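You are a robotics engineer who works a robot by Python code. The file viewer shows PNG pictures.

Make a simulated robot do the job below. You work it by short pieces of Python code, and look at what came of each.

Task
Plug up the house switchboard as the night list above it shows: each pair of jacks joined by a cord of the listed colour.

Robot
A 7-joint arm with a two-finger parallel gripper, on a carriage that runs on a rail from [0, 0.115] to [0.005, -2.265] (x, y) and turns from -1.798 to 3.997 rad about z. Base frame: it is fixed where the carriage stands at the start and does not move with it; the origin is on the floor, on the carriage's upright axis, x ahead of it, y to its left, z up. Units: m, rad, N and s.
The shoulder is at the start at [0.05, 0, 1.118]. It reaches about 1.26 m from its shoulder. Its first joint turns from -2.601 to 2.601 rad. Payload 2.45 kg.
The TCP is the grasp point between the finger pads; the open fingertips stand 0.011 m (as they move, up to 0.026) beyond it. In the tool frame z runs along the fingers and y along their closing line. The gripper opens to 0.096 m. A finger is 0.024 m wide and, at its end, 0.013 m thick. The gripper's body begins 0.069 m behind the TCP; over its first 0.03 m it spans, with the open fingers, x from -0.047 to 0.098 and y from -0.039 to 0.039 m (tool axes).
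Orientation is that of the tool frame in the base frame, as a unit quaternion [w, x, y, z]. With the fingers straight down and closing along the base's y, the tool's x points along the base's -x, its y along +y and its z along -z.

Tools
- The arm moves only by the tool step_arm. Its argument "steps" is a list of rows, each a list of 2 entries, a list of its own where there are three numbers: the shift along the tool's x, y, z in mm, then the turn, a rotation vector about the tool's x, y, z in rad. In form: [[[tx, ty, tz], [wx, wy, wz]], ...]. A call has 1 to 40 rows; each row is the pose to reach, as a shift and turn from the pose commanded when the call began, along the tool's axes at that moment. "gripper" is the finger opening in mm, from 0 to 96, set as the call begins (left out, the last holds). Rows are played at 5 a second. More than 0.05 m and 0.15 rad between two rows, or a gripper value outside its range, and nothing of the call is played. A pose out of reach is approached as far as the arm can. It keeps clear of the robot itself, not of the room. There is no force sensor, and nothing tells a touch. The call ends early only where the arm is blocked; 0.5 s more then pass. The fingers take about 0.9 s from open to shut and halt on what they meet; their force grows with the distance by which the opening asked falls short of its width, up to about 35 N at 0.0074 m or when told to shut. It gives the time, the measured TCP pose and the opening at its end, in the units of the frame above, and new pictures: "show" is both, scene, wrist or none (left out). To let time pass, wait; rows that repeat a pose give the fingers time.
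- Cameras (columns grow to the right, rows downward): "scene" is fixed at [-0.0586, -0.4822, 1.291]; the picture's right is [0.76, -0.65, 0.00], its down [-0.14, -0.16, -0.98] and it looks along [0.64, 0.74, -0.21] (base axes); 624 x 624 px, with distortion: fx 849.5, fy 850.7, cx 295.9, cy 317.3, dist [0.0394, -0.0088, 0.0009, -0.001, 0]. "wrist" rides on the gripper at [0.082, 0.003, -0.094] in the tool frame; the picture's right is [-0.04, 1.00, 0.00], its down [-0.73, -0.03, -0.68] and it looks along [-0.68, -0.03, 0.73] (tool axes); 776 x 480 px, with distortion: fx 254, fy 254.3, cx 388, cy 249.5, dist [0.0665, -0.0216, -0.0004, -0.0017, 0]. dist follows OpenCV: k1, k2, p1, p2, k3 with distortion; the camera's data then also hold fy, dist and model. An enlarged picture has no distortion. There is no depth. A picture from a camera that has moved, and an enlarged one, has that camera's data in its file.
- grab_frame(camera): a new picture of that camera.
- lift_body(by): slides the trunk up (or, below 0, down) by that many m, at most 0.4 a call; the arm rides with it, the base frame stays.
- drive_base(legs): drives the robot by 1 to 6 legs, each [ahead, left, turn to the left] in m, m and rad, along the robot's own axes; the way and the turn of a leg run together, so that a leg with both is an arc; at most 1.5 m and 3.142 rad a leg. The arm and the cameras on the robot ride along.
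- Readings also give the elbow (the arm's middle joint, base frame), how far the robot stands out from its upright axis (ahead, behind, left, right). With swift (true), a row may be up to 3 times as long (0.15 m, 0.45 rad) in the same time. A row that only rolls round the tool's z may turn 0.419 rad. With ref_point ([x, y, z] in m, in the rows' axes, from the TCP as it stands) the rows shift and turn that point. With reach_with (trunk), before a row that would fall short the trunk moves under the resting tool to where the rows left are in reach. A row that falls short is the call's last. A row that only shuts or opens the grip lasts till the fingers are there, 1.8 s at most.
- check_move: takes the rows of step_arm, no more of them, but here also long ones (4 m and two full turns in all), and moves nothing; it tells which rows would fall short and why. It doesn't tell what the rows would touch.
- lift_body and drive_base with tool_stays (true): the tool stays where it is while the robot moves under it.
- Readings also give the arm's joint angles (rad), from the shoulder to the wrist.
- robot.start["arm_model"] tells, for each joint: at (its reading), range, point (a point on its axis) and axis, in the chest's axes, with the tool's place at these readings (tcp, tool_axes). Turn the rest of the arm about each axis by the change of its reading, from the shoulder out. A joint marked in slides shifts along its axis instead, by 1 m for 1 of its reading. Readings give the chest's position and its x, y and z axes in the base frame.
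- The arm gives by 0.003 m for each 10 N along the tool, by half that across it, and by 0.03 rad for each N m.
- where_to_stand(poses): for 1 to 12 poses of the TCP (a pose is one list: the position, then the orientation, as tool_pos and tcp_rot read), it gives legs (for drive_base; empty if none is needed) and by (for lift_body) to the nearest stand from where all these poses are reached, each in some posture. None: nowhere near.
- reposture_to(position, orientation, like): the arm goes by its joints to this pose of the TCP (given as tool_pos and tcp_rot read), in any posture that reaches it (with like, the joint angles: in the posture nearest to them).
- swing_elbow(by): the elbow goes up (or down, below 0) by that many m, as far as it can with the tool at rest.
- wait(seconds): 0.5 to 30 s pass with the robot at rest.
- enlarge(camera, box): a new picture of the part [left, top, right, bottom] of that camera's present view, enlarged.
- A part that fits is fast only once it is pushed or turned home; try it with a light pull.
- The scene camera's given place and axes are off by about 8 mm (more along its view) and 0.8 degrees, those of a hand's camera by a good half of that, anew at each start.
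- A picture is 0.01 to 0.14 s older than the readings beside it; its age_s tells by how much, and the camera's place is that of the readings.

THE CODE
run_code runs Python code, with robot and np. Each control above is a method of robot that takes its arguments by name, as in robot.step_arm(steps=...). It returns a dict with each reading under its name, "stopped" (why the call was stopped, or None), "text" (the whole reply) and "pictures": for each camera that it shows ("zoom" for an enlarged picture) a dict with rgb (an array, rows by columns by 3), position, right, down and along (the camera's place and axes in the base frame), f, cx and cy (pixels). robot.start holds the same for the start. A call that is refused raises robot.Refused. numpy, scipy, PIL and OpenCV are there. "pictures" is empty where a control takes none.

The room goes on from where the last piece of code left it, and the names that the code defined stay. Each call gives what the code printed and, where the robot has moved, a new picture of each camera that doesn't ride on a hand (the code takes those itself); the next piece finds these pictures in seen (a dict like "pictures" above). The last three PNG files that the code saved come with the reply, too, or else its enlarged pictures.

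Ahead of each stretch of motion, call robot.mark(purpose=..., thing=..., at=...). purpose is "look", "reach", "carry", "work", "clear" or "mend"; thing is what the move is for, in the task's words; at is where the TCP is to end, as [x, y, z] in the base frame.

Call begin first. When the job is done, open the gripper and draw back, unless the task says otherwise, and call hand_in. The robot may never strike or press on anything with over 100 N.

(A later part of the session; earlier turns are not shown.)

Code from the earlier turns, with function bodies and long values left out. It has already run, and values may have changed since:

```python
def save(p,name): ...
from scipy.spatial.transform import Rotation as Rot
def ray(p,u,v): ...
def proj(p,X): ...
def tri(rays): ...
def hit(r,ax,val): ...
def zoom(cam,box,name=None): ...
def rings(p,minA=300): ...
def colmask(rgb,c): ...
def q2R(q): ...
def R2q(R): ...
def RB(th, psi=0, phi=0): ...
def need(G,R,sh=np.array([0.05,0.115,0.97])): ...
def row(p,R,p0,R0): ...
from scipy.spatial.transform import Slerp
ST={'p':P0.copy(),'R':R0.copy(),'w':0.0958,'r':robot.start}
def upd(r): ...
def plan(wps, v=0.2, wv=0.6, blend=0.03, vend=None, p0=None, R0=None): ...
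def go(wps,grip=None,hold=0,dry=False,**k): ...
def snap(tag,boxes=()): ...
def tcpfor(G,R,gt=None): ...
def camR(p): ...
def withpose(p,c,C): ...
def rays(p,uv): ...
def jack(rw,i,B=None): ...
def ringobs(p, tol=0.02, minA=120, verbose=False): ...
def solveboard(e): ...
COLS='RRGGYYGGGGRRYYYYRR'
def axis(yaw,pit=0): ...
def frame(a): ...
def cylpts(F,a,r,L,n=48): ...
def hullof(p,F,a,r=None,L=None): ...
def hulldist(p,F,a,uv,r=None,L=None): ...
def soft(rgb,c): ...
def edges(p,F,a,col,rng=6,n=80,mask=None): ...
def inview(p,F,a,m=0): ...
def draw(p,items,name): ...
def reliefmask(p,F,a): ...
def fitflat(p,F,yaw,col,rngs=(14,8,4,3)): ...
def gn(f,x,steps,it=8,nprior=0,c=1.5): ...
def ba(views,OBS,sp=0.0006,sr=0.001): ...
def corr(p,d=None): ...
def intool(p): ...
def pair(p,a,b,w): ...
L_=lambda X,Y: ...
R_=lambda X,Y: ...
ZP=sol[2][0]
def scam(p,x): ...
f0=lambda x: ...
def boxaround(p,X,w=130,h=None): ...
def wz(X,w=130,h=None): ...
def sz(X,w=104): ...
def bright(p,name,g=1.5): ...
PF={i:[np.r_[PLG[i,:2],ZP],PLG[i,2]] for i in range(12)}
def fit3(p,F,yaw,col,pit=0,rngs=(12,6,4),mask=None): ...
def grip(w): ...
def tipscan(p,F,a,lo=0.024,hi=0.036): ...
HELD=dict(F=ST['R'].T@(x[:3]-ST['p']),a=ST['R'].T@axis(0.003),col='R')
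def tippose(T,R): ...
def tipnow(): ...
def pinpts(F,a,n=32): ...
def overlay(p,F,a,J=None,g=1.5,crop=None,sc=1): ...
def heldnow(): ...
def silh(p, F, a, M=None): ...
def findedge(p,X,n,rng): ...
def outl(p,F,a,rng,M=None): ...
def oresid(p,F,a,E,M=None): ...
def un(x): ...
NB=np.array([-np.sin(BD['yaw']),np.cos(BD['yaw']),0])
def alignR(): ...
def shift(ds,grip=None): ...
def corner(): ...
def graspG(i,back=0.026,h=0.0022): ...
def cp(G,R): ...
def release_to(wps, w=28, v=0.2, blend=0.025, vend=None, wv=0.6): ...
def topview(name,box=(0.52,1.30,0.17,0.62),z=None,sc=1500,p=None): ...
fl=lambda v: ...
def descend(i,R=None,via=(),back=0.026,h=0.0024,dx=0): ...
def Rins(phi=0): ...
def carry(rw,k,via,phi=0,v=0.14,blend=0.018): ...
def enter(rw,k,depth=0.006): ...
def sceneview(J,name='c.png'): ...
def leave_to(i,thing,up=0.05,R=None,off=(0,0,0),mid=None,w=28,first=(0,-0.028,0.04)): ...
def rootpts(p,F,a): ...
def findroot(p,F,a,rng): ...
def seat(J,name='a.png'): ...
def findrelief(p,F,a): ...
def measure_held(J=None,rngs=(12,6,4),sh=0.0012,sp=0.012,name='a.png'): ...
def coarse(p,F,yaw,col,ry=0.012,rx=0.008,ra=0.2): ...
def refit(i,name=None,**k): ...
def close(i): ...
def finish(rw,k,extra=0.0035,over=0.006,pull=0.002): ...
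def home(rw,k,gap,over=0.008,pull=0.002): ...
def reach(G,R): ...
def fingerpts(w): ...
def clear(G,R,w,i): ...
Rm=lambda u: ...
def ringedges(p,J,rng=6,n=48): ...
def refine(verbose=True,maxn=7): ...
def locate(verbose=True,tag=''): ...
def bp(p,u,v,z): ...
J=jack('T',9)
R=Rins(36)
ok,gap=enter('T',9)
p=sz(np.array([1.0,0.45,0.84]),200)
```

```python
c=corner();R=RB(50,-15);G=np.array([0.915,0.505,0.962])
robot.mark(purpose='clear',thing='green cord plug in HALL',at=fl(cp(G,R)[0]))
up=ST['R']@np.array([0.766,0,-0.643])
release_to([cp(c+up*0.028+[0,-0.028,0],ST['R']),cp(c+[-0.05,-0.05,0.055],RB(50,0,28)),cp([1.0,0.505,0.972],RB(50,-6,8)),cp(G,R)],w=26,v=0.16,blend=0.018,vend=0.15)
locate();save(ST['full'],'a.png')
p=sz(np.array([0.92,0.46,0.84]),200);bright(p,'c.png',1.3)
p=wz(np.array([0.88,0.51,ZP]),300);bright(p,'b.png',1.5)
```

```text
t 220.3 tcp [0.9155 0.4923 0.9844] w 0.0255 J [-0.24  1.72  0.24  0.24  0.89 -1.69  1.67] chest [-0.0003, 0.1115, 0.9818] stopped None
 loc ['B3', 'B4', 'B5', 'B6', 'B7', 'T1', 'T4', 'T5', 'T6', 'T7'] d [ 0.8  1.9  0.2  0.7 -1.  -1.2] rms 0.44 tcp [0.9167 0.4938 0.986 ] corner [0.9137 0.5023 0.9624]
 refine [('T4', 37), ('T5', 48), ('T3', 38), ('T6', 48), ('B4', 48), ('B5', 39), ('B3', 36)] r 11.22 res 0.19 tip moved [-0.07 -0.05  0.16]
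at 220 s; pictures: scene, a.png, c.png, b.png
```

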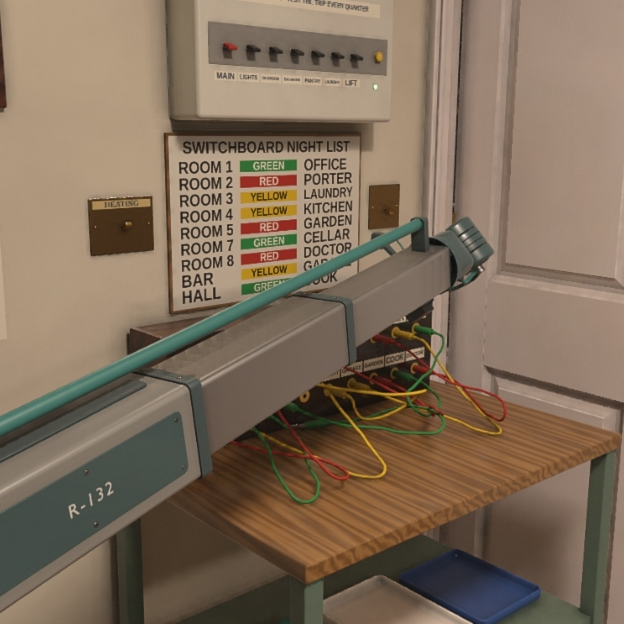

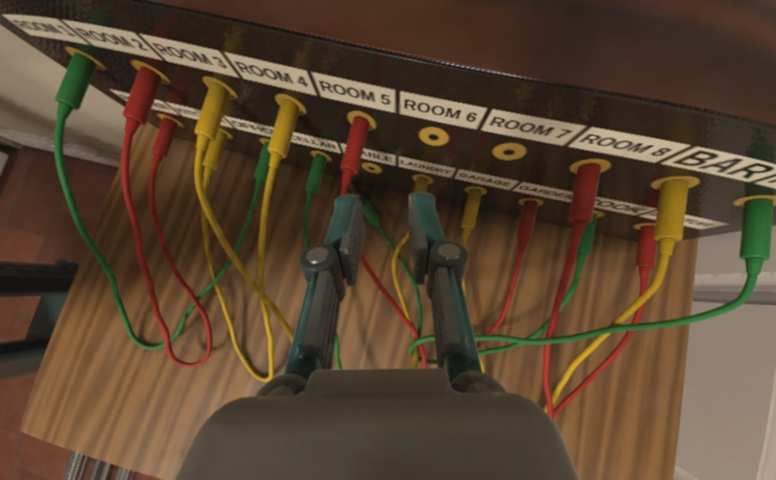

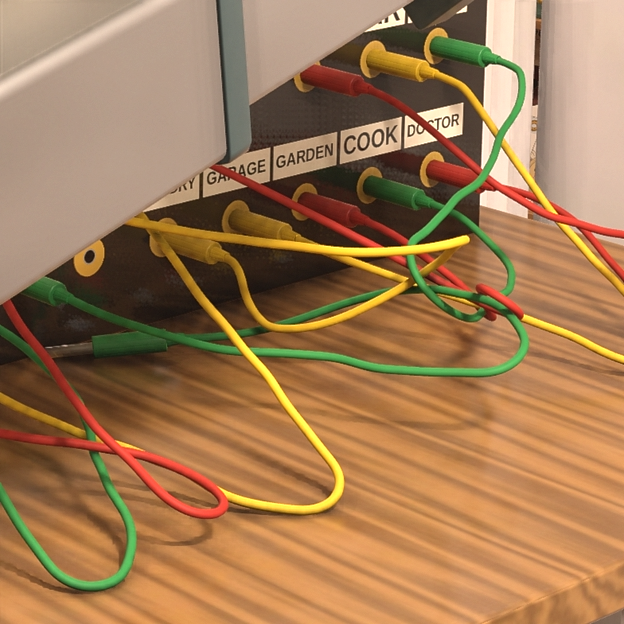

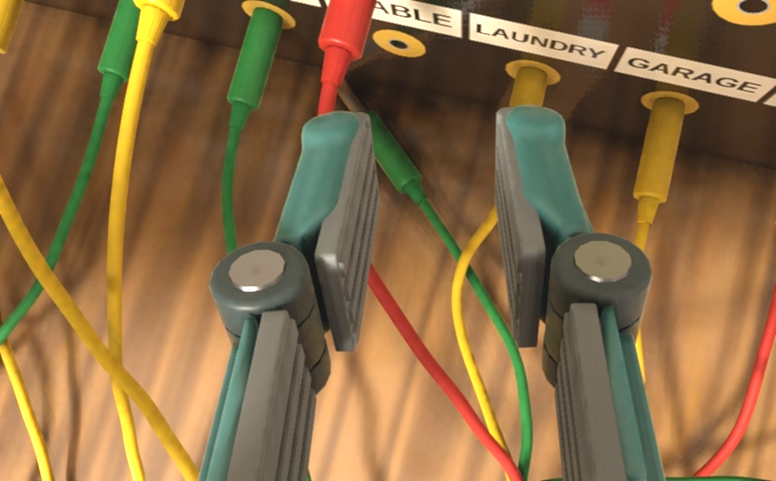

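```python
PW=p
F=bp(PW,372,118,ZP);Rr=bp(PW,411,184,ZP);print(F,Rr,bp(PW,338,85,ZP))
PF[7]=[F,np.arctan2(*(F-Rr)[:2])]
refit(7,'a.png')
PS=sz(np.array([0.92,0.46,0.84]),200)
# triangulate cords: wrist polyline against scene polyline
def cross3(pw,uvw,ps,uvs):
    def dens(uv,n=40):
        uv=np.array(uv,float);t=np.linspace(0,len(uv)-1,n*len(uv));return np.c_[np.interp(t,range(len(uv)),uv[:,0]),np.interp(t,range(len(uv)),uv[:,1])]
    S=[ray(ps,*u) for u in dens(uvs)];out=[]
    for u in uvw:
        r=ray(pw,*u);best=min((tri([r,s]) for s in S),key=lambda t:t[1][0]);out.append(np.r_[best[0],best[1][0]*2000])
    return np.array(out)
np.set_printoptions(precision=3,suppress=True)
print('B5 yellow');print(cross3(PW,[(493,220),(465,260),(458,300),(470,360),(490,420)],PS,[(222,256),(238,272),(248,305),(270,326),(310,325),(370,305),(420,282),(450,255)]))
print('p7 cord');print(cross3(PW,[(440,232),(475,285),(510,345),(525,400),(525,470)],PS,[(170,343),(250,332),(310,315),(370,296),(420,290),(470,298),(510,315)]))
print('T4 red');print(cross3(PW,[(375,275),(420,345),(470,410),(510,470)],PS,[(215,165),(300,200),(380,238),(440,275),(490,312)]))
print('T2 yellow');print(cross3(PW,[(30,255),(75,325),(120,378),(160,425),(190,475)],PS,[(130,220),(200,230),(300,244),(400,250),(465,241)]))
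print('B3 green');print(cross3(PW,[(236,135),(229,190),(231,245)],PS,[(65,298),(130,323),(200,345),(330,357),(430,372),(500,370)]))
np.set_printoptions(precision=4,suppress=True)
```

```text
[0.8597 0.5655 0.8077] [0.8855 0.5389 0.8077] [0.8397 0.5776 0.8077]
 plug 7 [0.8552 0.5646 0.8077] yaw -49.3 score 22.8 n 55 res 0.31 moved [-4.4 -0.9  0. ]
B5 yellow
[[0.926 0.524 0.845 0.087]
 [0.919 0.507 0.832 0.036]
 [0.92  0.491 0.825 0.072]
 [0.931 0.467 0.83  0.127]
 [0.944 0.447 0.841 0.176]]
p7 cord
[[0.905 0.519 0.814 0.082]
 [0.926 0.499 0.821 0.164]
 [0.945 0.477 0.831 0.307]
 [0.955 0.458 0.841 0.262]
 [0.96  0.433 0.85  0.254]]
T4 red
[[0.896 0.486 0.912 0.369]
 [0.914 0.469 0.902 0.108]
 [0.934 0.453 0.889 0.087]
 [0.952 0.436 0.877 0.202]]
T2 yellow
[[0.794 0.467 0.914 2.139]
 [0.811 0.45  0.911 0.102]
 [0.828 0.438 0.907 0.373]
 [0.843 0.427 0.904 0.088]
 [0.855 0.414 0.902 0.116]]
B3 green
[[0.816 0.533 0.85  0.21 ]
 [0.819 0.51  0.848 0.233]
 [0.825 0.489 0.845 0.28 ]]
at 220 s; pictures: a.png
```

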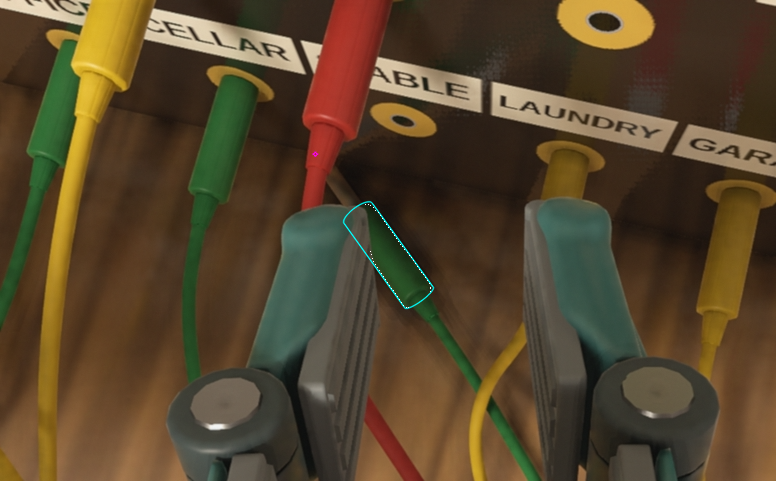

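```python
R=RB(50,-20);G=np.array([0.865,0.512,0.843])
robot.mark(purpose='reach',thing='green cord plug',at=fl(cp(G,R)[0]))
go([cp([0.855,0.497,0.953],R),cp([0.851,0.492,0.885],R),cp(G,R)],v=0.1,vend=0.1,blend=0.012)
locate();save(ST['full'],'a.png')
refit(7,'b.png')
p=sz(np.array([0.92,0.46,0.84]),200);bright(p,'c.png',1.3)
```

```text
t 222.8 tcp [0.8665 0.5014 0.8673] w 0.0255 J [-0.26  1.6   0.22  0.22  0.88 -1.66  1.54] chest [-0.0003, 0.1115, 0.9818] stopped None
  err mm [-2.0798 -2.5189  0.5831] rot [0.0042 0.0015 0.0028] rows 11
 loc ['B3', 'B4'] d [-0.5  1.2  1.1  0.6  0.2  0.1] rms 0.18 tcp [0.8681 0.5036 0.8684] corner [0.8644 0.5118 0.8447]
 refine [('B4', 29), ('B3', 36), ('B5', 38), ('B2', 27), ('B6', 38), ('B1', 36), ('B7', 33)] r 11.2 res 0.25 tip moved [-0.03 -0.06  0.16]
 plug 7 [0.856  0.5644 0.8077] yaw -51.2 score 13.6 n 38 res 0.7 moved [ 0.8 -0.3  0. ]
at 223 s; pictures: scene, a.png, b.png, c.png
```

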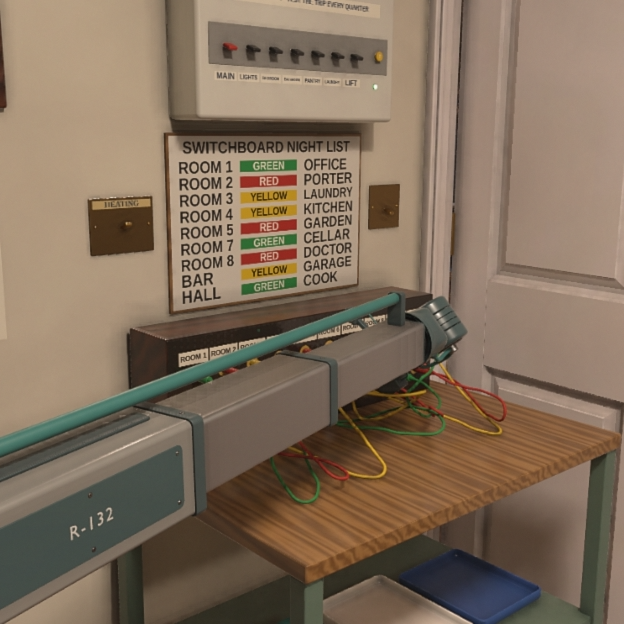

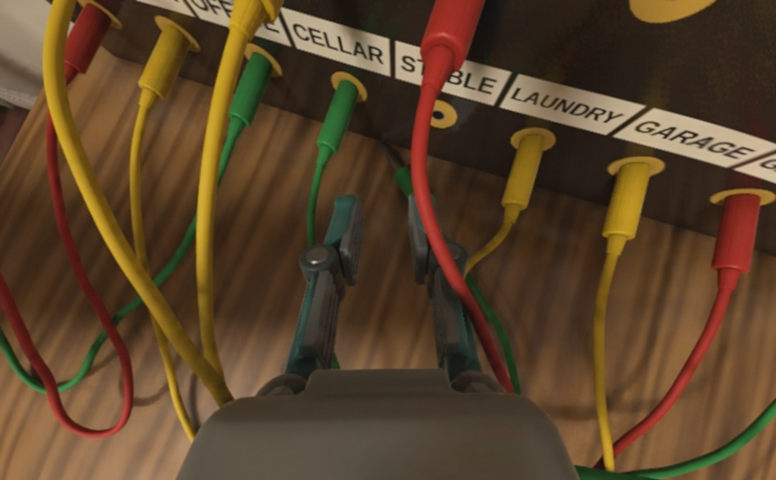

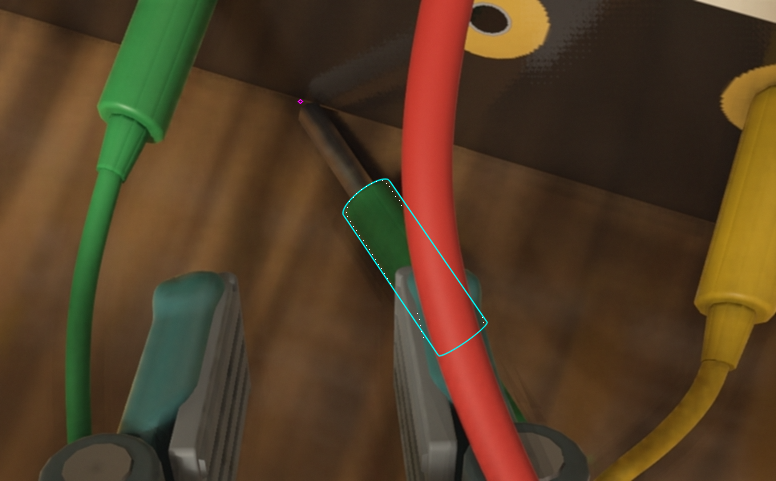

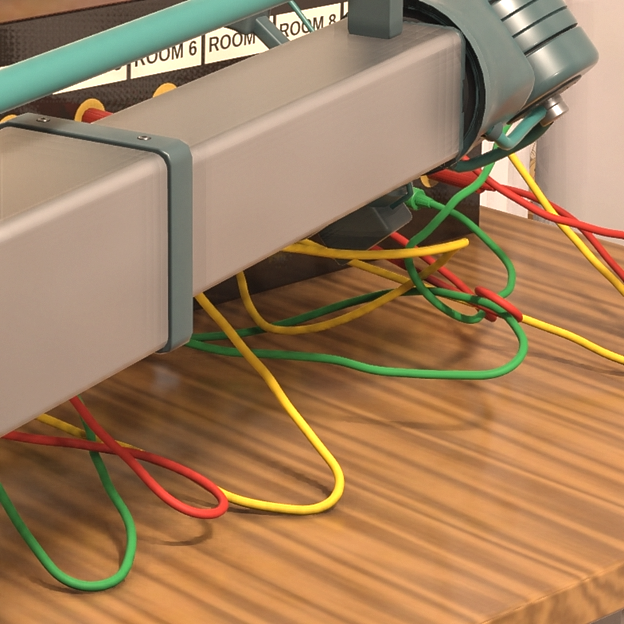

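```python
PF[7]=[np.array([0.8555,0.5645,ZP]),np.radians(-49.8)]
R=RB(50,-20);rt=R[:,1]
for back in(0.028,0.031,0.034):
  for dv in(-0.003,-0.0015,0):
    G=graspG(7,back,0.0012)+rt*dv
    print(back,dv,G,np.min([clear(G+[0,0,u],R,0.0255,7) for u in(0,0.003,0.006,0.01)],0))
```

```text
0.028 -0.003 [0.8741 0.5454 0.8024] [ 3.2 -1.2]
0.028 -0.0015 [0.8755 0.5459 0.8024] [ 2.  -0.2]
0.028 0 [0.8769 0.5464 0.8024] [0.8 1.2]
0.031 -0.003 [0.8764 0.5435 0.8024] [3.2 0. ]
0.031 -0.0015 [0.8778 0.544  0.8024] [2.  1.3]
0.031 0 [0.8792 0.5445 0.8024] [0.8 2.7]
0.034 -0.003 [0.8786 0.5415 0.8024] [3.2 1.2]
0.034 -0.0015 [0.8801 0.542  0.8024] [2.  2.3]
0.034 0 [0.8815 0.5426 0.8024] [0.8 3.4]
at 223 s; pictures: none, as the robot has not moved
```

```python
G7=graspG(7,0.033,0.0012)+rt*-0.0015
robot.mark(purpose='reach',thing='green cord plug',at=fl(cp(G7,R)[0]))
go([cp([0.869,0.524,0.822],R),cp(G7+[0,0,0.0145],R)],v=0.06,vend=0.06,blend=0.006)
locate();print(corner()-G7,ST['w']);save(ST['full'],'a.png')
refit(7,'b.png',ry=0.002,rx=0.002) if False else None
p=wz(np.array([0.872,0.548,ZP]),220);draw(p,[(PF[7][0],axis(PF[7][1]),None)],'b.png')
p=sz(np.array([0.92,0.46,0.84]),200);bright(p,'c.png',1.3)
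```

```text
t 224.5 tcp [0.8813 0.5342 0.8378] w 0.0255 J [-0.29  1.57  0.23  0.23  0.87 -1.62  1.53] chest [-0.0003, 0.1115, 0.9818] stopped None
  err mm [-1.5755 -0.4057 -2.8388] rot [-0.0059  0.0009 -0.    ] rows 6
 loc ['B2', 'B4'] d [-0.4  1.1 -0.3  0.2 -0.2 -0.1] rms 0.21 tcp [0.8826 0.5355 0.8382] corner [0.879  0.5434 0.8145]
 refine [('B4', 48), ('B3', 16), ('B5', 38), ('B2', 37), ('B6', 37), ('B1', 37)] r 11.2 res 0.3 tip moved [-0.04 -0.03  0.1 ]
[-0.0003  0.0007  0.0121] 0.0255
at 225 s; pictures: scene, a.png, b.png, c.png
```

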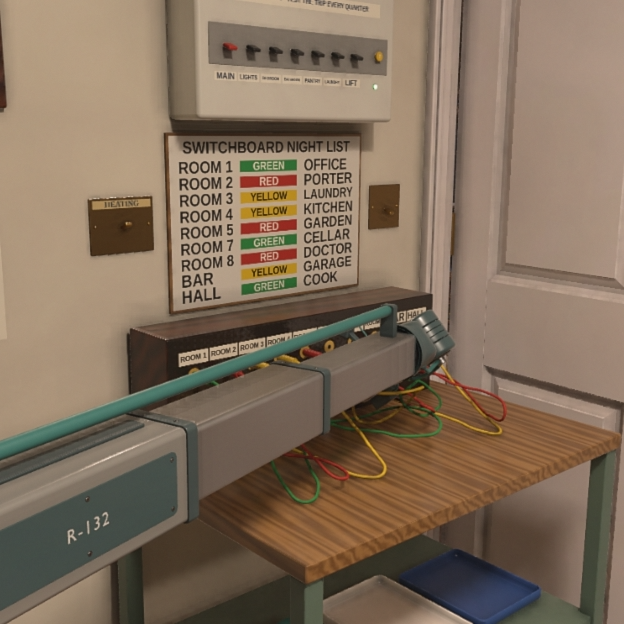

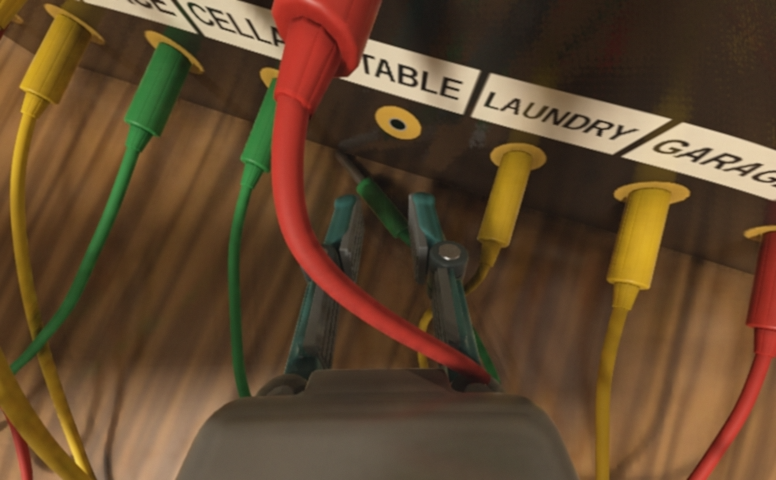

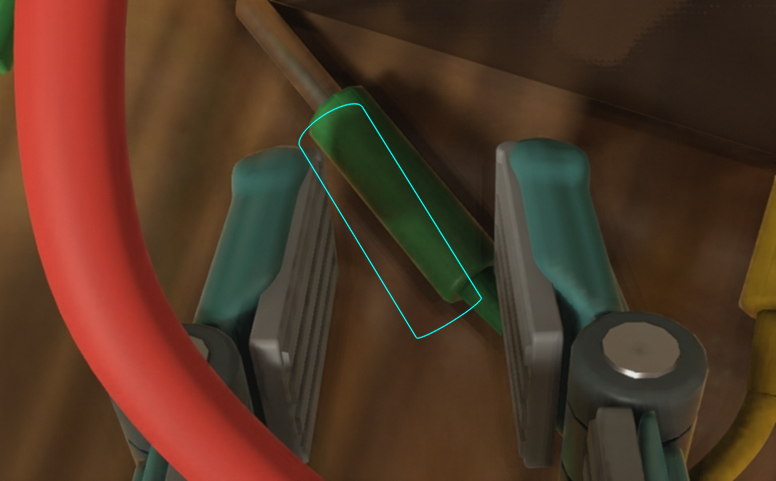

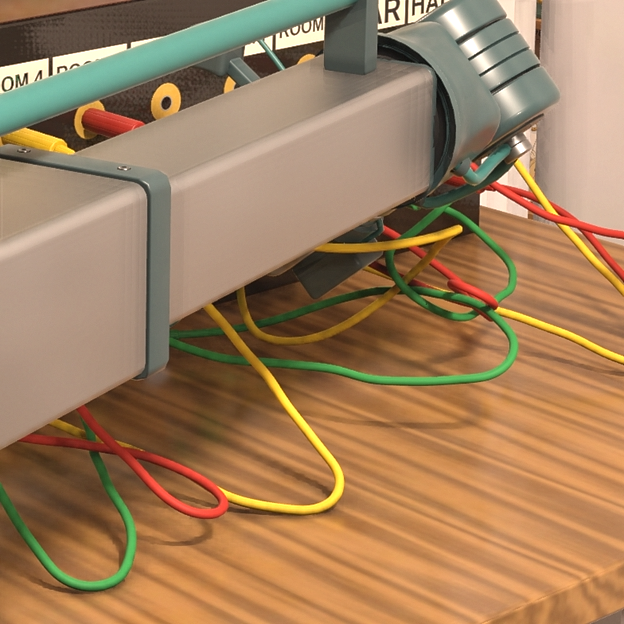

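```python
PW=wz(np.array([0.872,0.548,ZP]),220)
F=bp(PW,337,112,ZP);Rr=bp(PW,478,285,ZP);print(F,Rr)
PF[7]=[F,np.arctan2(*(F-Rr)[:2])]
refit(7,'a.png')
c=corner();print(c)
for psi in(-20,-26):
 R=RB(50,psi)
 for w in(0.0255,0.032):
  for back in(0.030,0.034,0.038):
   for dv in(-0.002,0,0.002):
    G=graspG(7,back,0.0012)+R[:,1]*dv
    print(psi,w,back,dv,G,np.min([clear(G+[0,0,u],R,w,7) for u in(0,0.003,0.006,0.01)],0))
```

```text
[0.8556 0.5674 0.8077] [0.8893 0.5456 0.8077]
 plug 7 [0.8552 0.5677 0.8077] yaw -57.0 score 27.0 n 70 res 1.67 moved [-0.4  0.3  0. ]
[0.879  0.5434 0.8145]
-20 0.0255 0.03 -0.002 [0.8785 0.5507 0.8024] [ 0.6 -0.2]
-20 0.0255 0.03 0 [0.8804 0.5513 0.8024] [-0.8  1.6]
-20 0.0255 0.03 0.002 [0.8822 0.552  0.8024] [-2.3  3.1]
-20 0.0255 0.034 -0.002 [0.8818 0.5485 0.8024] [0.6 0.5]
-20 0.0255 0.034 0 [0.8837 0.5492 0.8024] [-0.8  1.8]
-20 0.0255 0.034 0.002 [0.8856 0.5498 0.8024] [-2.3  3.1]
-20 0.0255 0.038 -0.002 [0.8852 0.5463 0.8024] [0.6 0.6]
-20 0.0255 0.038 0 [0.8871 0.547  0.8024] [-0.8  2.4]
-20 0.0255 0.038 0.002 [0.889  0.5477 0.8024] [-2.3  4.3]
-20 0.032 0.03 -0.002 [0.8785 0.5507 0.8024] [2.9 2.6]
-20 0.032 0.03 0 [0.8804 0.5513 0.8024] [1.5 3.9]
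-20 0.032 0.03 0.002 [0.8822 0.552  0.8024] [0.  5.2]
-20 0.032 0.034 -0.002 [0.8818 0.5485 0.8024] [2.9 2.6]
-20 0.032 0.034 0 [0.8837 0.5492 0.8024] [1.5 4.1]
-20 0.032 0.034 0.002 [0.8856 0.5498 0.8024] [0.  5.8]
-20 0.032 0.038 -0.002 [0.8852 0.5463 0.8024] [2.9 3.6]
-20 0.032 0.038 0 [0.8871 0.547  0.8024] [1.5 5.6]
-20 0.032 0.038 0.002 [0.889  0.5477 0.8024] [0.  7.6]
-26 0.0255 0.03 -0.002 [0.8786 0.5505 0.8024] [2.1 0.3]
-26 0.0255 0.03 0 [0.8804 0.5513 0.8024] [0.5 2.1]
-26 0.0255 0.03 0.002 [0.8822 0.5522 0.8024] [-1.1  4.1]
-26 0.0255 0.034 -0.002 [0.8819 0.5483 0.8024] [2.1 1.7]
-26 0.0255 0.034 0 [0.8837 0.5492 0.8024] [0.5 3.1]
-26 0.0255 0.034 0.002 [0.8855 0.55   0.8024] [-1.1  4.6]
-26 0.0255 0.038 -0.002 [0.8853 0.5461 0.8024] [2.1 1.7]
-26 0.0255 0.038 0 [0.8871 0.547  0.8024] [0.5 3.5]
-26 0.0255 0.038 0.002 [0.8889 0.5479 0.8024] [-1.1  5.4]
-26 0.032 0.03 -0.002 [0.8786 0.5505 0.8024] [4.6 3.3]
-26 0.032 0.03 0 [0.8804 0.5513 0.8024] [3.1 5.3]
-26 0.032 0.03 0.002 [0.8822 0.5522 0.8024] [1.5 7. ]
-26 0.032 0.034 -0.002 [0.8819 0.5483 0.8024] [4.6 4.1]
-26 0.032 0.034 0 [0.8837 0.5492 0.8024] [3.1 5.6]
-26 0.032 0.034 0.002 [0.8855 0.55   0.8024] [1.5 7.3]
-26 0.032 0.038 -0.002 [0.8853 0.5461 0.8024] [4.6 4.7]
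-26 0.032 0.038 0 [0.8871 0.547  0.8024] [3.1 6.6]
-26 0.032 0.038 0.002 [0.8889 0.5479 0.8024] [1.5 8.6]
at 225 s; pictures: a.png
```

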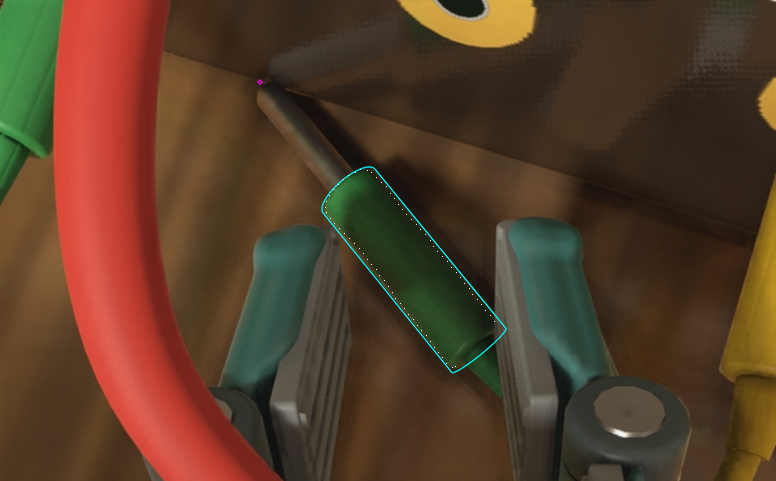

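```python
R=ST['R'];G7=graspG(7,0.035,0.0012)+R[:,1]*-0.0022;d=G7-corner();print(G7,d,np.min([clear(G7+[0,0,u],R,0.029,7) for u in(0,0.003,0.006,0.01)],0))
robot.mark(purpose='reach',thing='green cord plug',at=fl(cp(G7,R)[0]))
shift([[d[0],d[1],0],[d[0],d[1],-0.004],[d[0],d[1],-0.008],d],grip=29.5)
locate();print(corner()-G7,ST['w']);save(ST['full'],'a.png')
refit(7,'b.png')
```

```text
[0.8825 0.5479 0.8024] [ 0.0035  0.0045 -0.0121] [2.  1.5]
t 225.9 tcp [0.8846 0.5387 0.8272] w 0.0295 J [-0.3   1.56  0.24  0.24  0.87 -1.6   1.52] chest [-0.0004, 0.1115, 0.9818] stopped None
 loc ['B2', 'B4'] d [-0.6  0.8 -0.1  0.2 -0.1  0.1] rms 0.16 tcp [0.8856 0.5397 0.8277] corner [0.882  0.5477 0.804 ]
 refine [('B4', 48), ('B3', 19), ('B5', 38), ('B2', 37), ('B6', 37), ('B1', 22)] r 11.19 res 0.36 tip moved [ 0.06 -0.11  0.22]
[-0.0004 -0.0003  0.0018] 0.0295
 plug 7 [0.8548 0.568  0.8077] yaw -58.2 score 26.8 n 53 res 1.0 moved [-0.4  0.3  0. ]
at 226 s; pictures: scene, a.png, b.png
```

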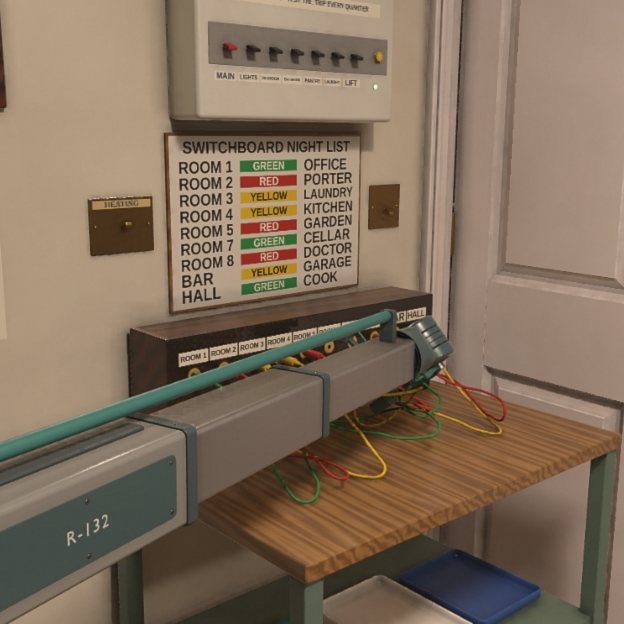

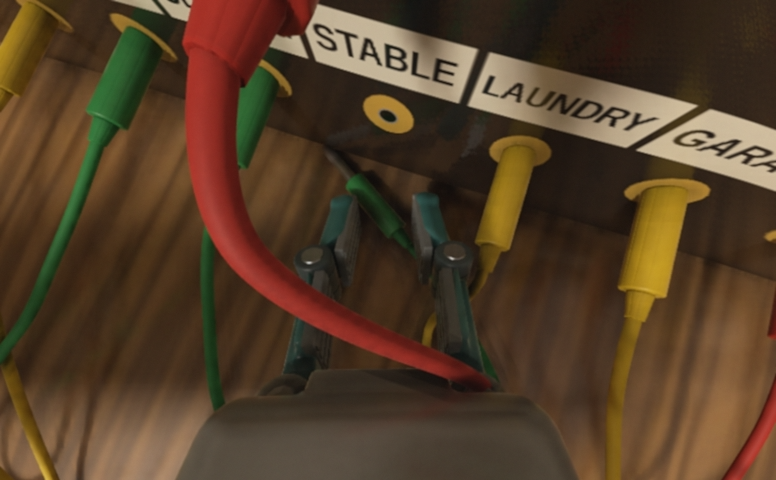

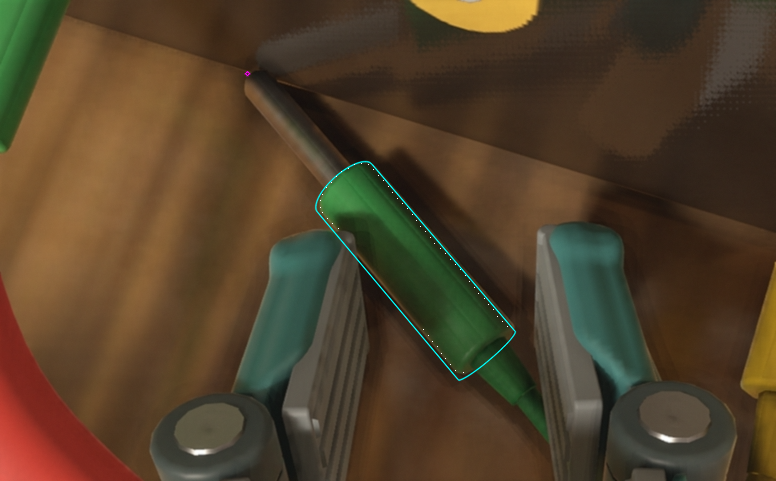

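```python
dz=-0.0016
robot.mark(purpose='reach',thing='green cord plug',at=fl(ST['p']+[-0.020,-0.017,dz]))
shift([[-0.001,-0.001,dz],[-0.007,-0.007,dz],[-0.013,-0.012,dz],[-0.020,-0.017,dz]],grip=24)
locate();print(corner(),ST['w']);save(ST['full'],'a.png')
PF[7]=[np.array([0.846,0.560,ZP]),np.radians(-34)]
refit(7,'b.png',ry=0.01,rx=0.01) if False else refit(7,'b.png')
```

```text
t 227.1 tcp [0.8666 0.5223 0.8271] w 0.0239 J [-0.28  1.56  0.22  0.22  0.87 -1.61  1.52] chest [-0.0005, 0.1115, 0.9818] stopped None
 loc ['B3', 'B4'] d [-0.9  1.2  0.2  0.3  0.1  0.2] rms 0.45 tcp [0.8674 0.5236 0.8262] corner [0.8639 0.5316 0.8024]
 refine [('B4', 33), ('B3', 37), ('B5', 37), ('B2', 23), ('B6', 37)] r 11.2 res 0.43 tip moved [-0.11  0.22 -0.12]
[0.8637 0.5318 0.8023] 0.0239
 plug 7 [0.8422 0.5618 0.8077] yaw -46.5 score 22.0 n 36 res 2.15 moved [-3.8  1.8  0. ]
at 227 s; pictures: scene, a.png, b.png
```

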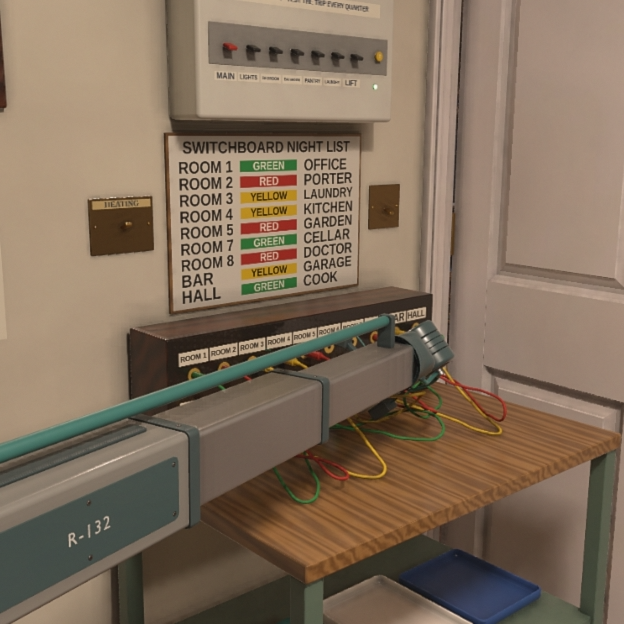

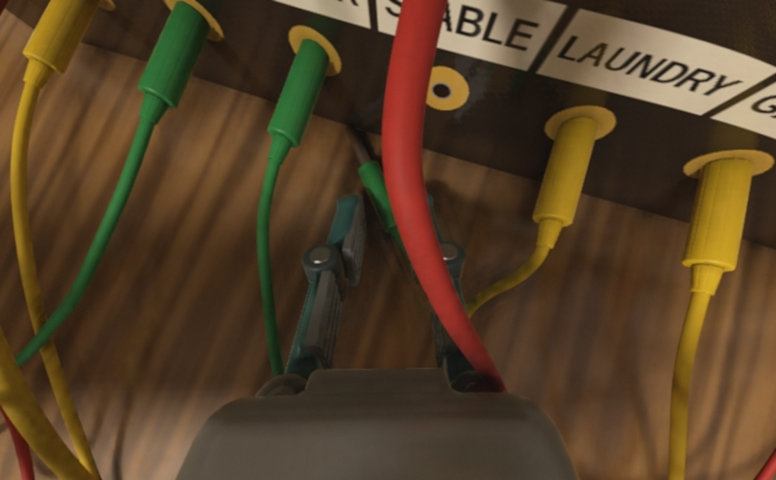

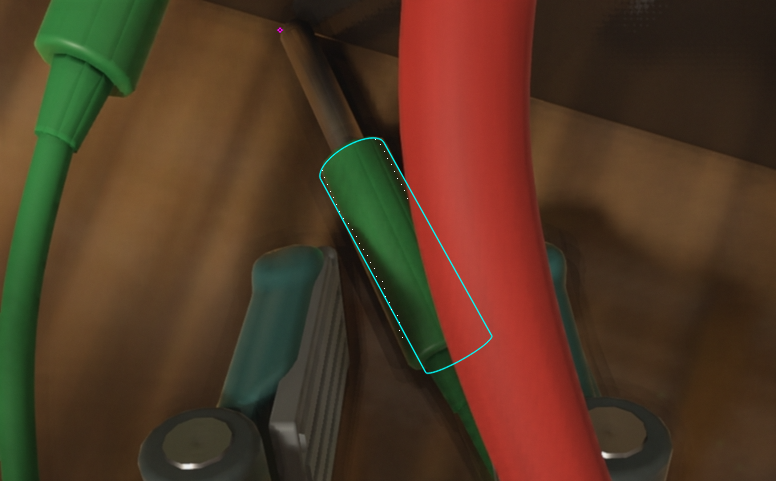

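```python
shift([[-0.004,0.0005,0],[-0.009,0.001,0]],grip=17)
locate();print(corner(),ST['w']);save(ST['full'],'a.png')
PF[7]=[np.array([0.839,0.559,ZP]),np.radians(-33)]
PW=wz(np.array([0.848,0.548,ZP]),220);draw(PW,[(PF[7][0],axis(PF[7][1]),None)],'b.png')
```

```text
t 228.2 tcp [0.8573 0.5208 0.8259] w 0.017 J [-0.29  1.55  0.22  0.22  0.87 -1.61  1.51] chest [-0.0004, 0.1114, 0.9818] stopped None
 loc ['B3', 'B4'] d [ 0.   0.3 -0.6 -0.  -0.2  0.1] rms 0.38 tcp [0.8585 0.5233 0.826 ] corner [0.855  0.5314 0.8023]
 refine [('B3', 37), ('B4', 29), ('B2', 24), ('B5', 38), ('B6', 22)] r 11.21 res 0.46 tip moved [-0.07  0.11 -0.05]
[0.8549 0.5315 0.8022] 0.017
at 228 s; pictures: scene, a.png, b.png
```

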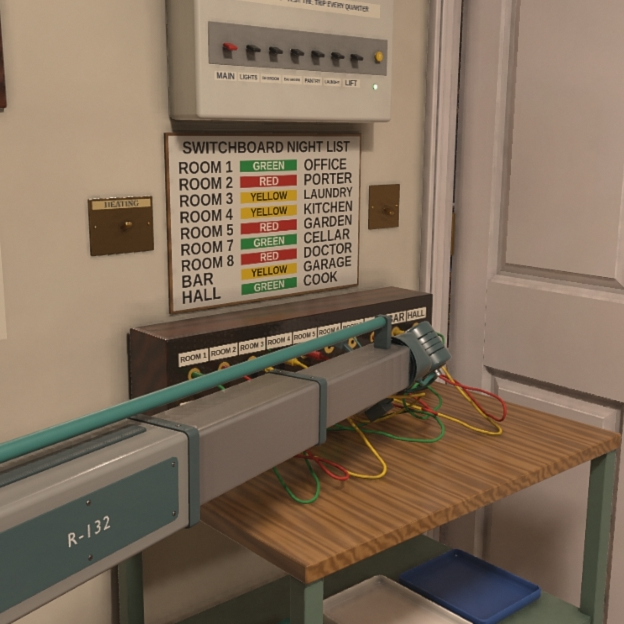

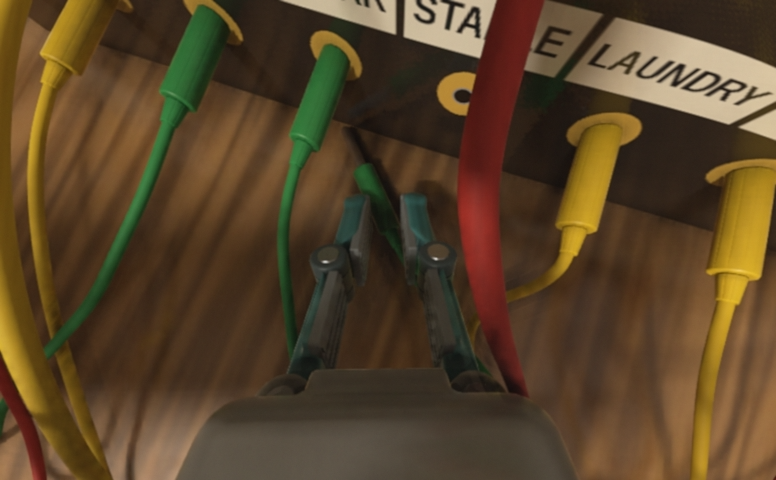

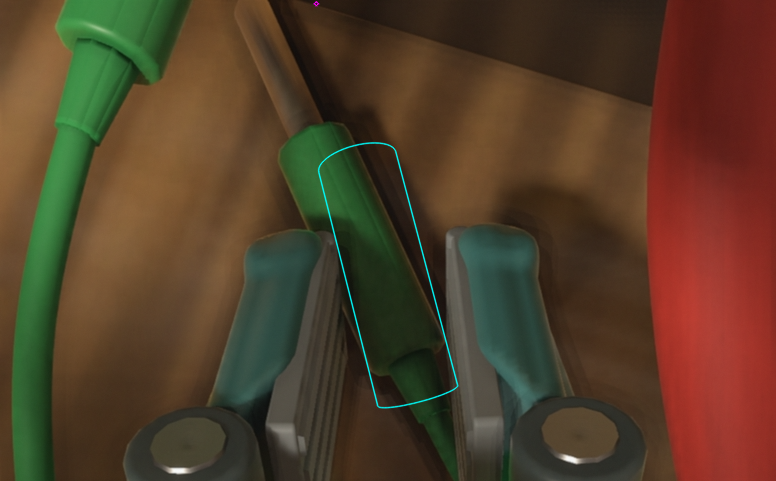

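```python
F=bp(PW,312,143,ZP);Rr=bp(PW,410,358,ZP);print(F,Rr,np.degrees(np.arctan2(*(F-Rr)[:2])))
PF[7]=[F,np.arctan2(*(F-Rr)[:2])];refit(7,'a.png')
R=RB(50,-35);G7=graspG(7,0.029,0.0012)
print(G7,clear(G7,R,0.017,7))
robot.mark(purpose='reach',thing='green cord plug',at=fl(cp(G7,R)[0]))
Rc=ST['R'];c=corner();sp=Slerp([0,1],Rot.from_matrix([Rc,R]))
rows=[row(*cp(c+(G7-c)*s**1.5,sp(s).as_matrix()),ST['p'],ST['R']) for s in(0.25,0.5,0.75,1)]
print(robot.check_move(steps=rows)['text'])
```

```text
[0.8308 0.5598 0.8077] [0.8578 0.5307 0.8077] -42.83115506648348
 plug 7 [0.8308 0.5595 0.8077] yaw -41.5 score 23.2 n 48 res 1.3 moved [-0.  -0.3  0. ]
[0.85   0.5378 0.8024] [1.2, 1.2]
every row is in reach
at 228 s; pictures: scene, a.png
```

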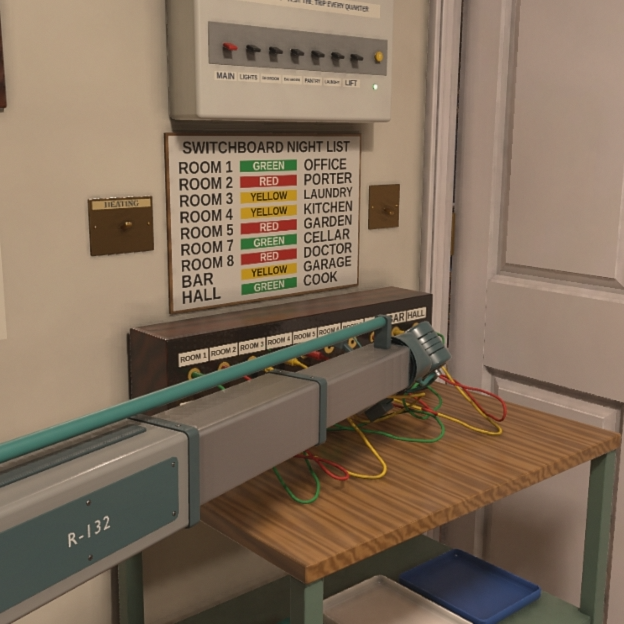

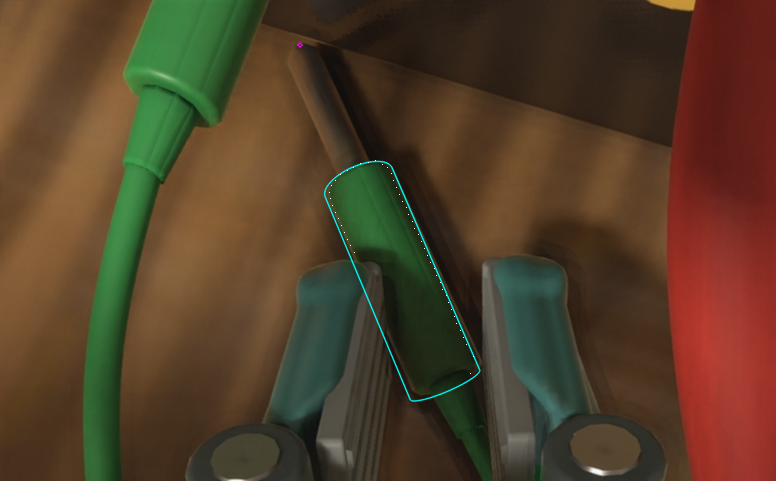

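```python
upd(robot.step_arm(steps=rows))
locate();print(corner()-G7,ST['w']);save(ST['full'],'a.png')
refit(7,'b.png')
p=sz(np.array([0.95,0.44,0.85]),200);bright(p,'c.png',1.3)
```

```text
t 229.5 tcp [0.8538 0.5289 0.8262] w 0.017 J [-0.3   1.56  0.24  0.24  0.84 -1.79  1.36] chest [-0.0004, 0.1113, 0.9818] stopped None
 loc ['B3'] d [ 0.1 -0.3 -0.3 -0.1 -0.1  0. ] rms 0.15 tcp [0.8546 0.53   0.8266] corner [0.8491 0.5368 0.8028]
 refine [('B3', 34), ('B4', 24), ('B2', 16), ('B5', 37), ('B6', 19)] r 11.2 res 0.45 tip moved [-0.4   0.5  -0.55]
[-0.0013 -0.0006 -0.0002] 0.017
 plug 7 [0.8229 0.5552 0.8077] yaw -52.7 score 22.0 n 37 res 1.1 moved [-7.9 -4.3  0. ]
at 230 s; pictures: scene, a.png, b.png, c.png
```

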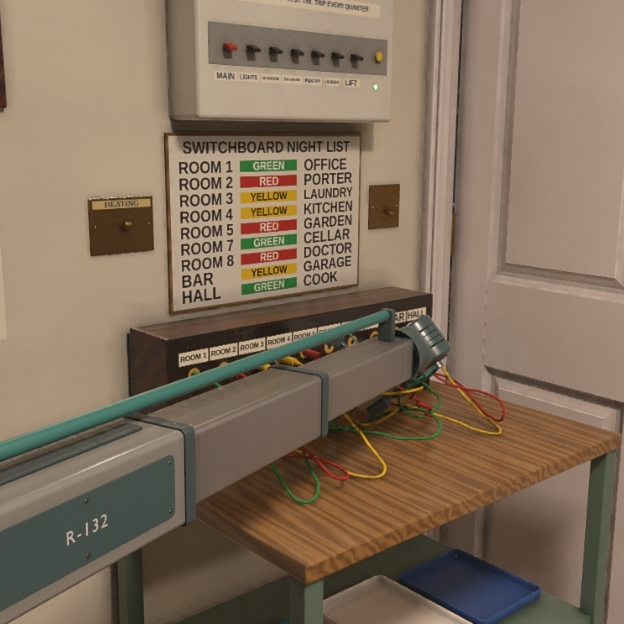

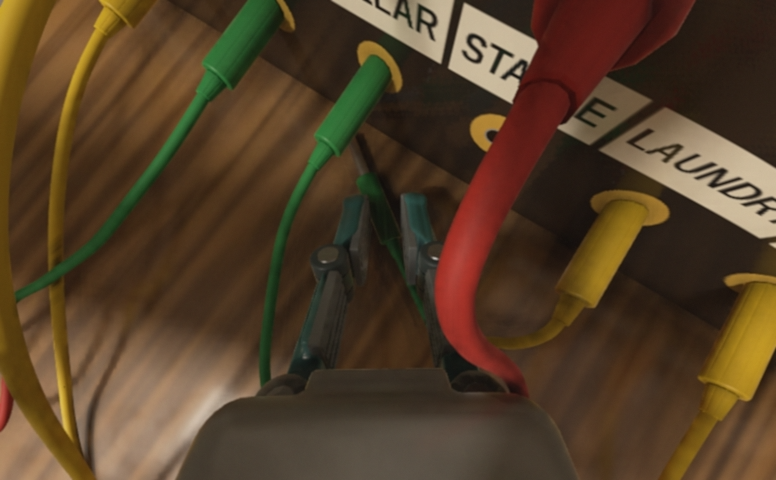

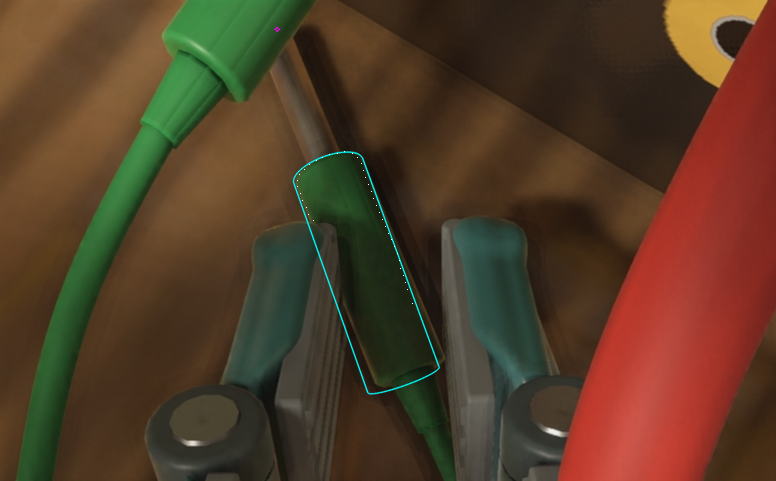

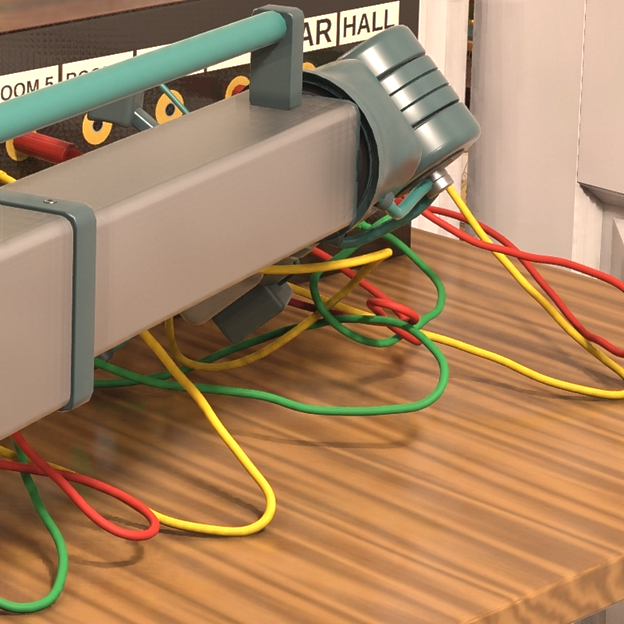

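```python
grip(0);locate();print(ST['w']);save(ST['full'],'a.png')
PF[7]=[corner()+0.030*axis(np.radians(-35)),np.radians(-35)];PF[7][0][2]=ZP
refit(7,'b.png');print((PF[7][0]-corner())@axis(PF[7][1]))
```

```text
t 230.6 tcp [0.854  0.5284 0.8253] w 0.0137 J [-0.3   1.56  0.24  0.24  0.84 -1.79  1.36] chest [-0.0005, 0.1113, 0.9818] stopped None
 loc ['B3', 'B4'] d [-1.9  2.2  0.5  0.6  0.3  0.3] rms 0.34 tcp [0.8531 0.5301 0.8258] corner [0.8476 0.5369 0.8021]
 refine [('B3', 36), ('B4', 28), ('B2', 11), ('B5', 38), ('B6', 18)] r 11.2 res 0.47 tip moved [-0.04  0.07  0.02]
0.0137
 plug 7 [0.8265 0.5616 0.8077] yaw -38.1 score 21.4 n 35 res 1.42 moved [-3.9  0.   0. ]
0.03235948408845124
at 231 s; pictures: scene, a.png, b.png
```

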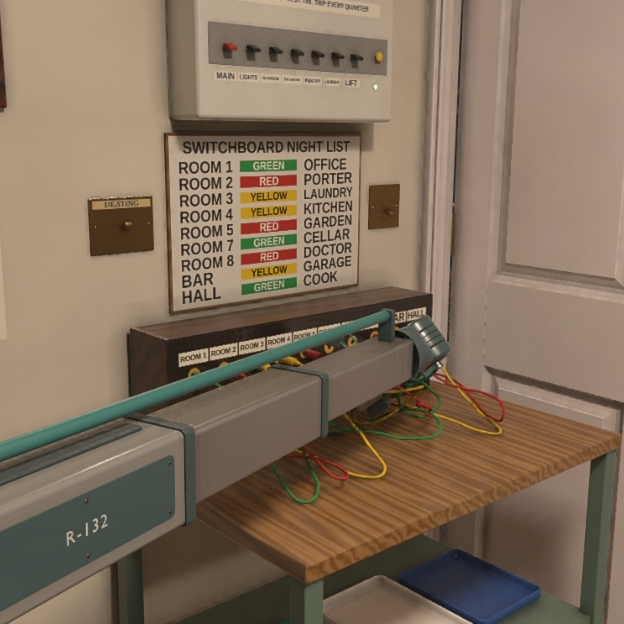

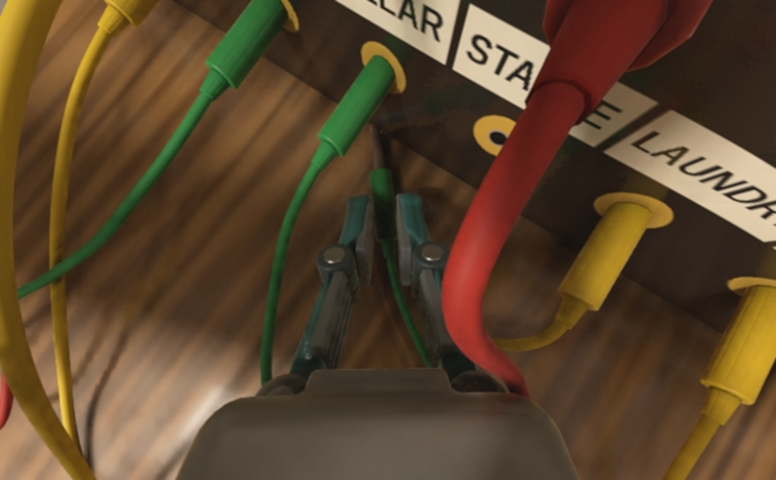

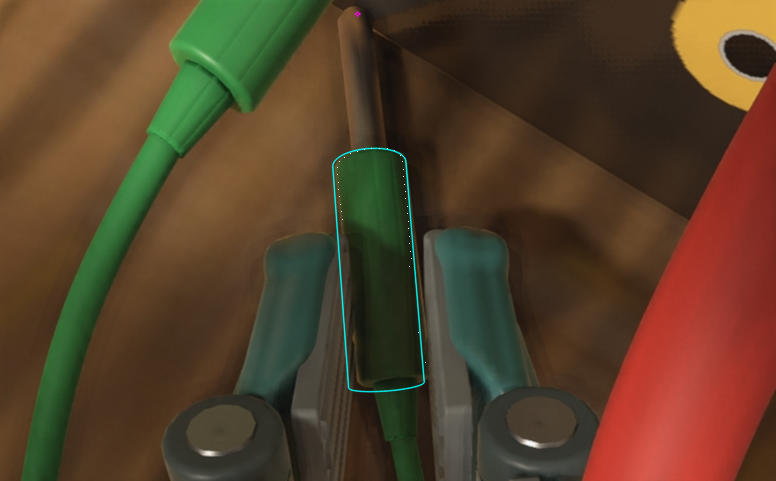

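```python
yaw=np.radians(-35);F=corner()+0.0325*axis(yaw);F[2]=ZP
a=ST['R'].T@axis(yaw);a[1]=0;a/=np.linalg.norm(a);Fm=ST['R'].T@(F-0.026*axis(yaw)-ST['p']);Fm[1]=-0.0006
HELD.update(F=Fm+0.026*a,a=a,col=COLS[7]);print(HELD)
J=jack('T',6);Ri=Rins(0)
via=[cp([0.855,0.520,0.812],RB(50,-28)),cp([0.853,0.500,0.842],RB(50,-10)),cp([0.847,0.492,0.895],RB(50,-3)),cp([0.848,0.490,0.955],RB(50,0)),cp([0.90,0.490,0.957],RB(50,0)),tippose(J+[-0.02,-0.028,0.018],Ri)]
carry('T',6,via,v=0.11,blend=0.012)
print(ST['w']);save(ST['full'],'c.png')
p=sz(np.array([0.95,0.44,0.85]),220);bright(p,'b.png',1.3)
```

```text
{'F': array([ 0.0128, -0.0006,  0.0432]), 'a': array([0.6446, 0.    , 0.7645]), 'col': 'G'}
t 234.8 tcp [0.9875 0.5047 0.946 ] w 0.0128 J [-0.24  1.68  0.26  0.26  0.84 -1.46  1.81] chest [-0.0003, 0.1115, 0.9818] stopped None
  err mm [ 2.73   -0.8639 -0.8031] rot [-0.005   0.0011 -0.0069] rows 18
 loc ['B4', 'B7', 'B8', 'T4', 'T5', 'T6', 'T7', 'T9'] d [-0.7  0.9 -0.5  0.5  0.   0.2] rms 0.41 tcp [0.9885 0.5064 0.9456] corner [0.9879 0.515  0.9218]
 refine [('T6', 48), ('T7', 38), ('T5', 48), ('B6', 29), ('B7', 38), ('B5', 39), ('T8', 38)] r 11.23 res 0.21 tip moved [-0.02  0.02  0.  ]
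 held d [ -0.2   0.5  -0.8 -23.1  -2.9] {'tip': (5, 0.1), 'pin': (16, 0.1), 'front': (7, 0.2), 'side': (6, 0.1)} relief 3 root 0.28 -0.1 F [12.4 -1.4 44.1] a [ 0.6422 -0.0231  0.7662]
 tip-J mm [ 2.57 -8.8  -2.58] axis [-0.0195  0.9998 -0.0078]
0.0128
at 235 s; pictures: scene, a.png, c.png, b.png
```

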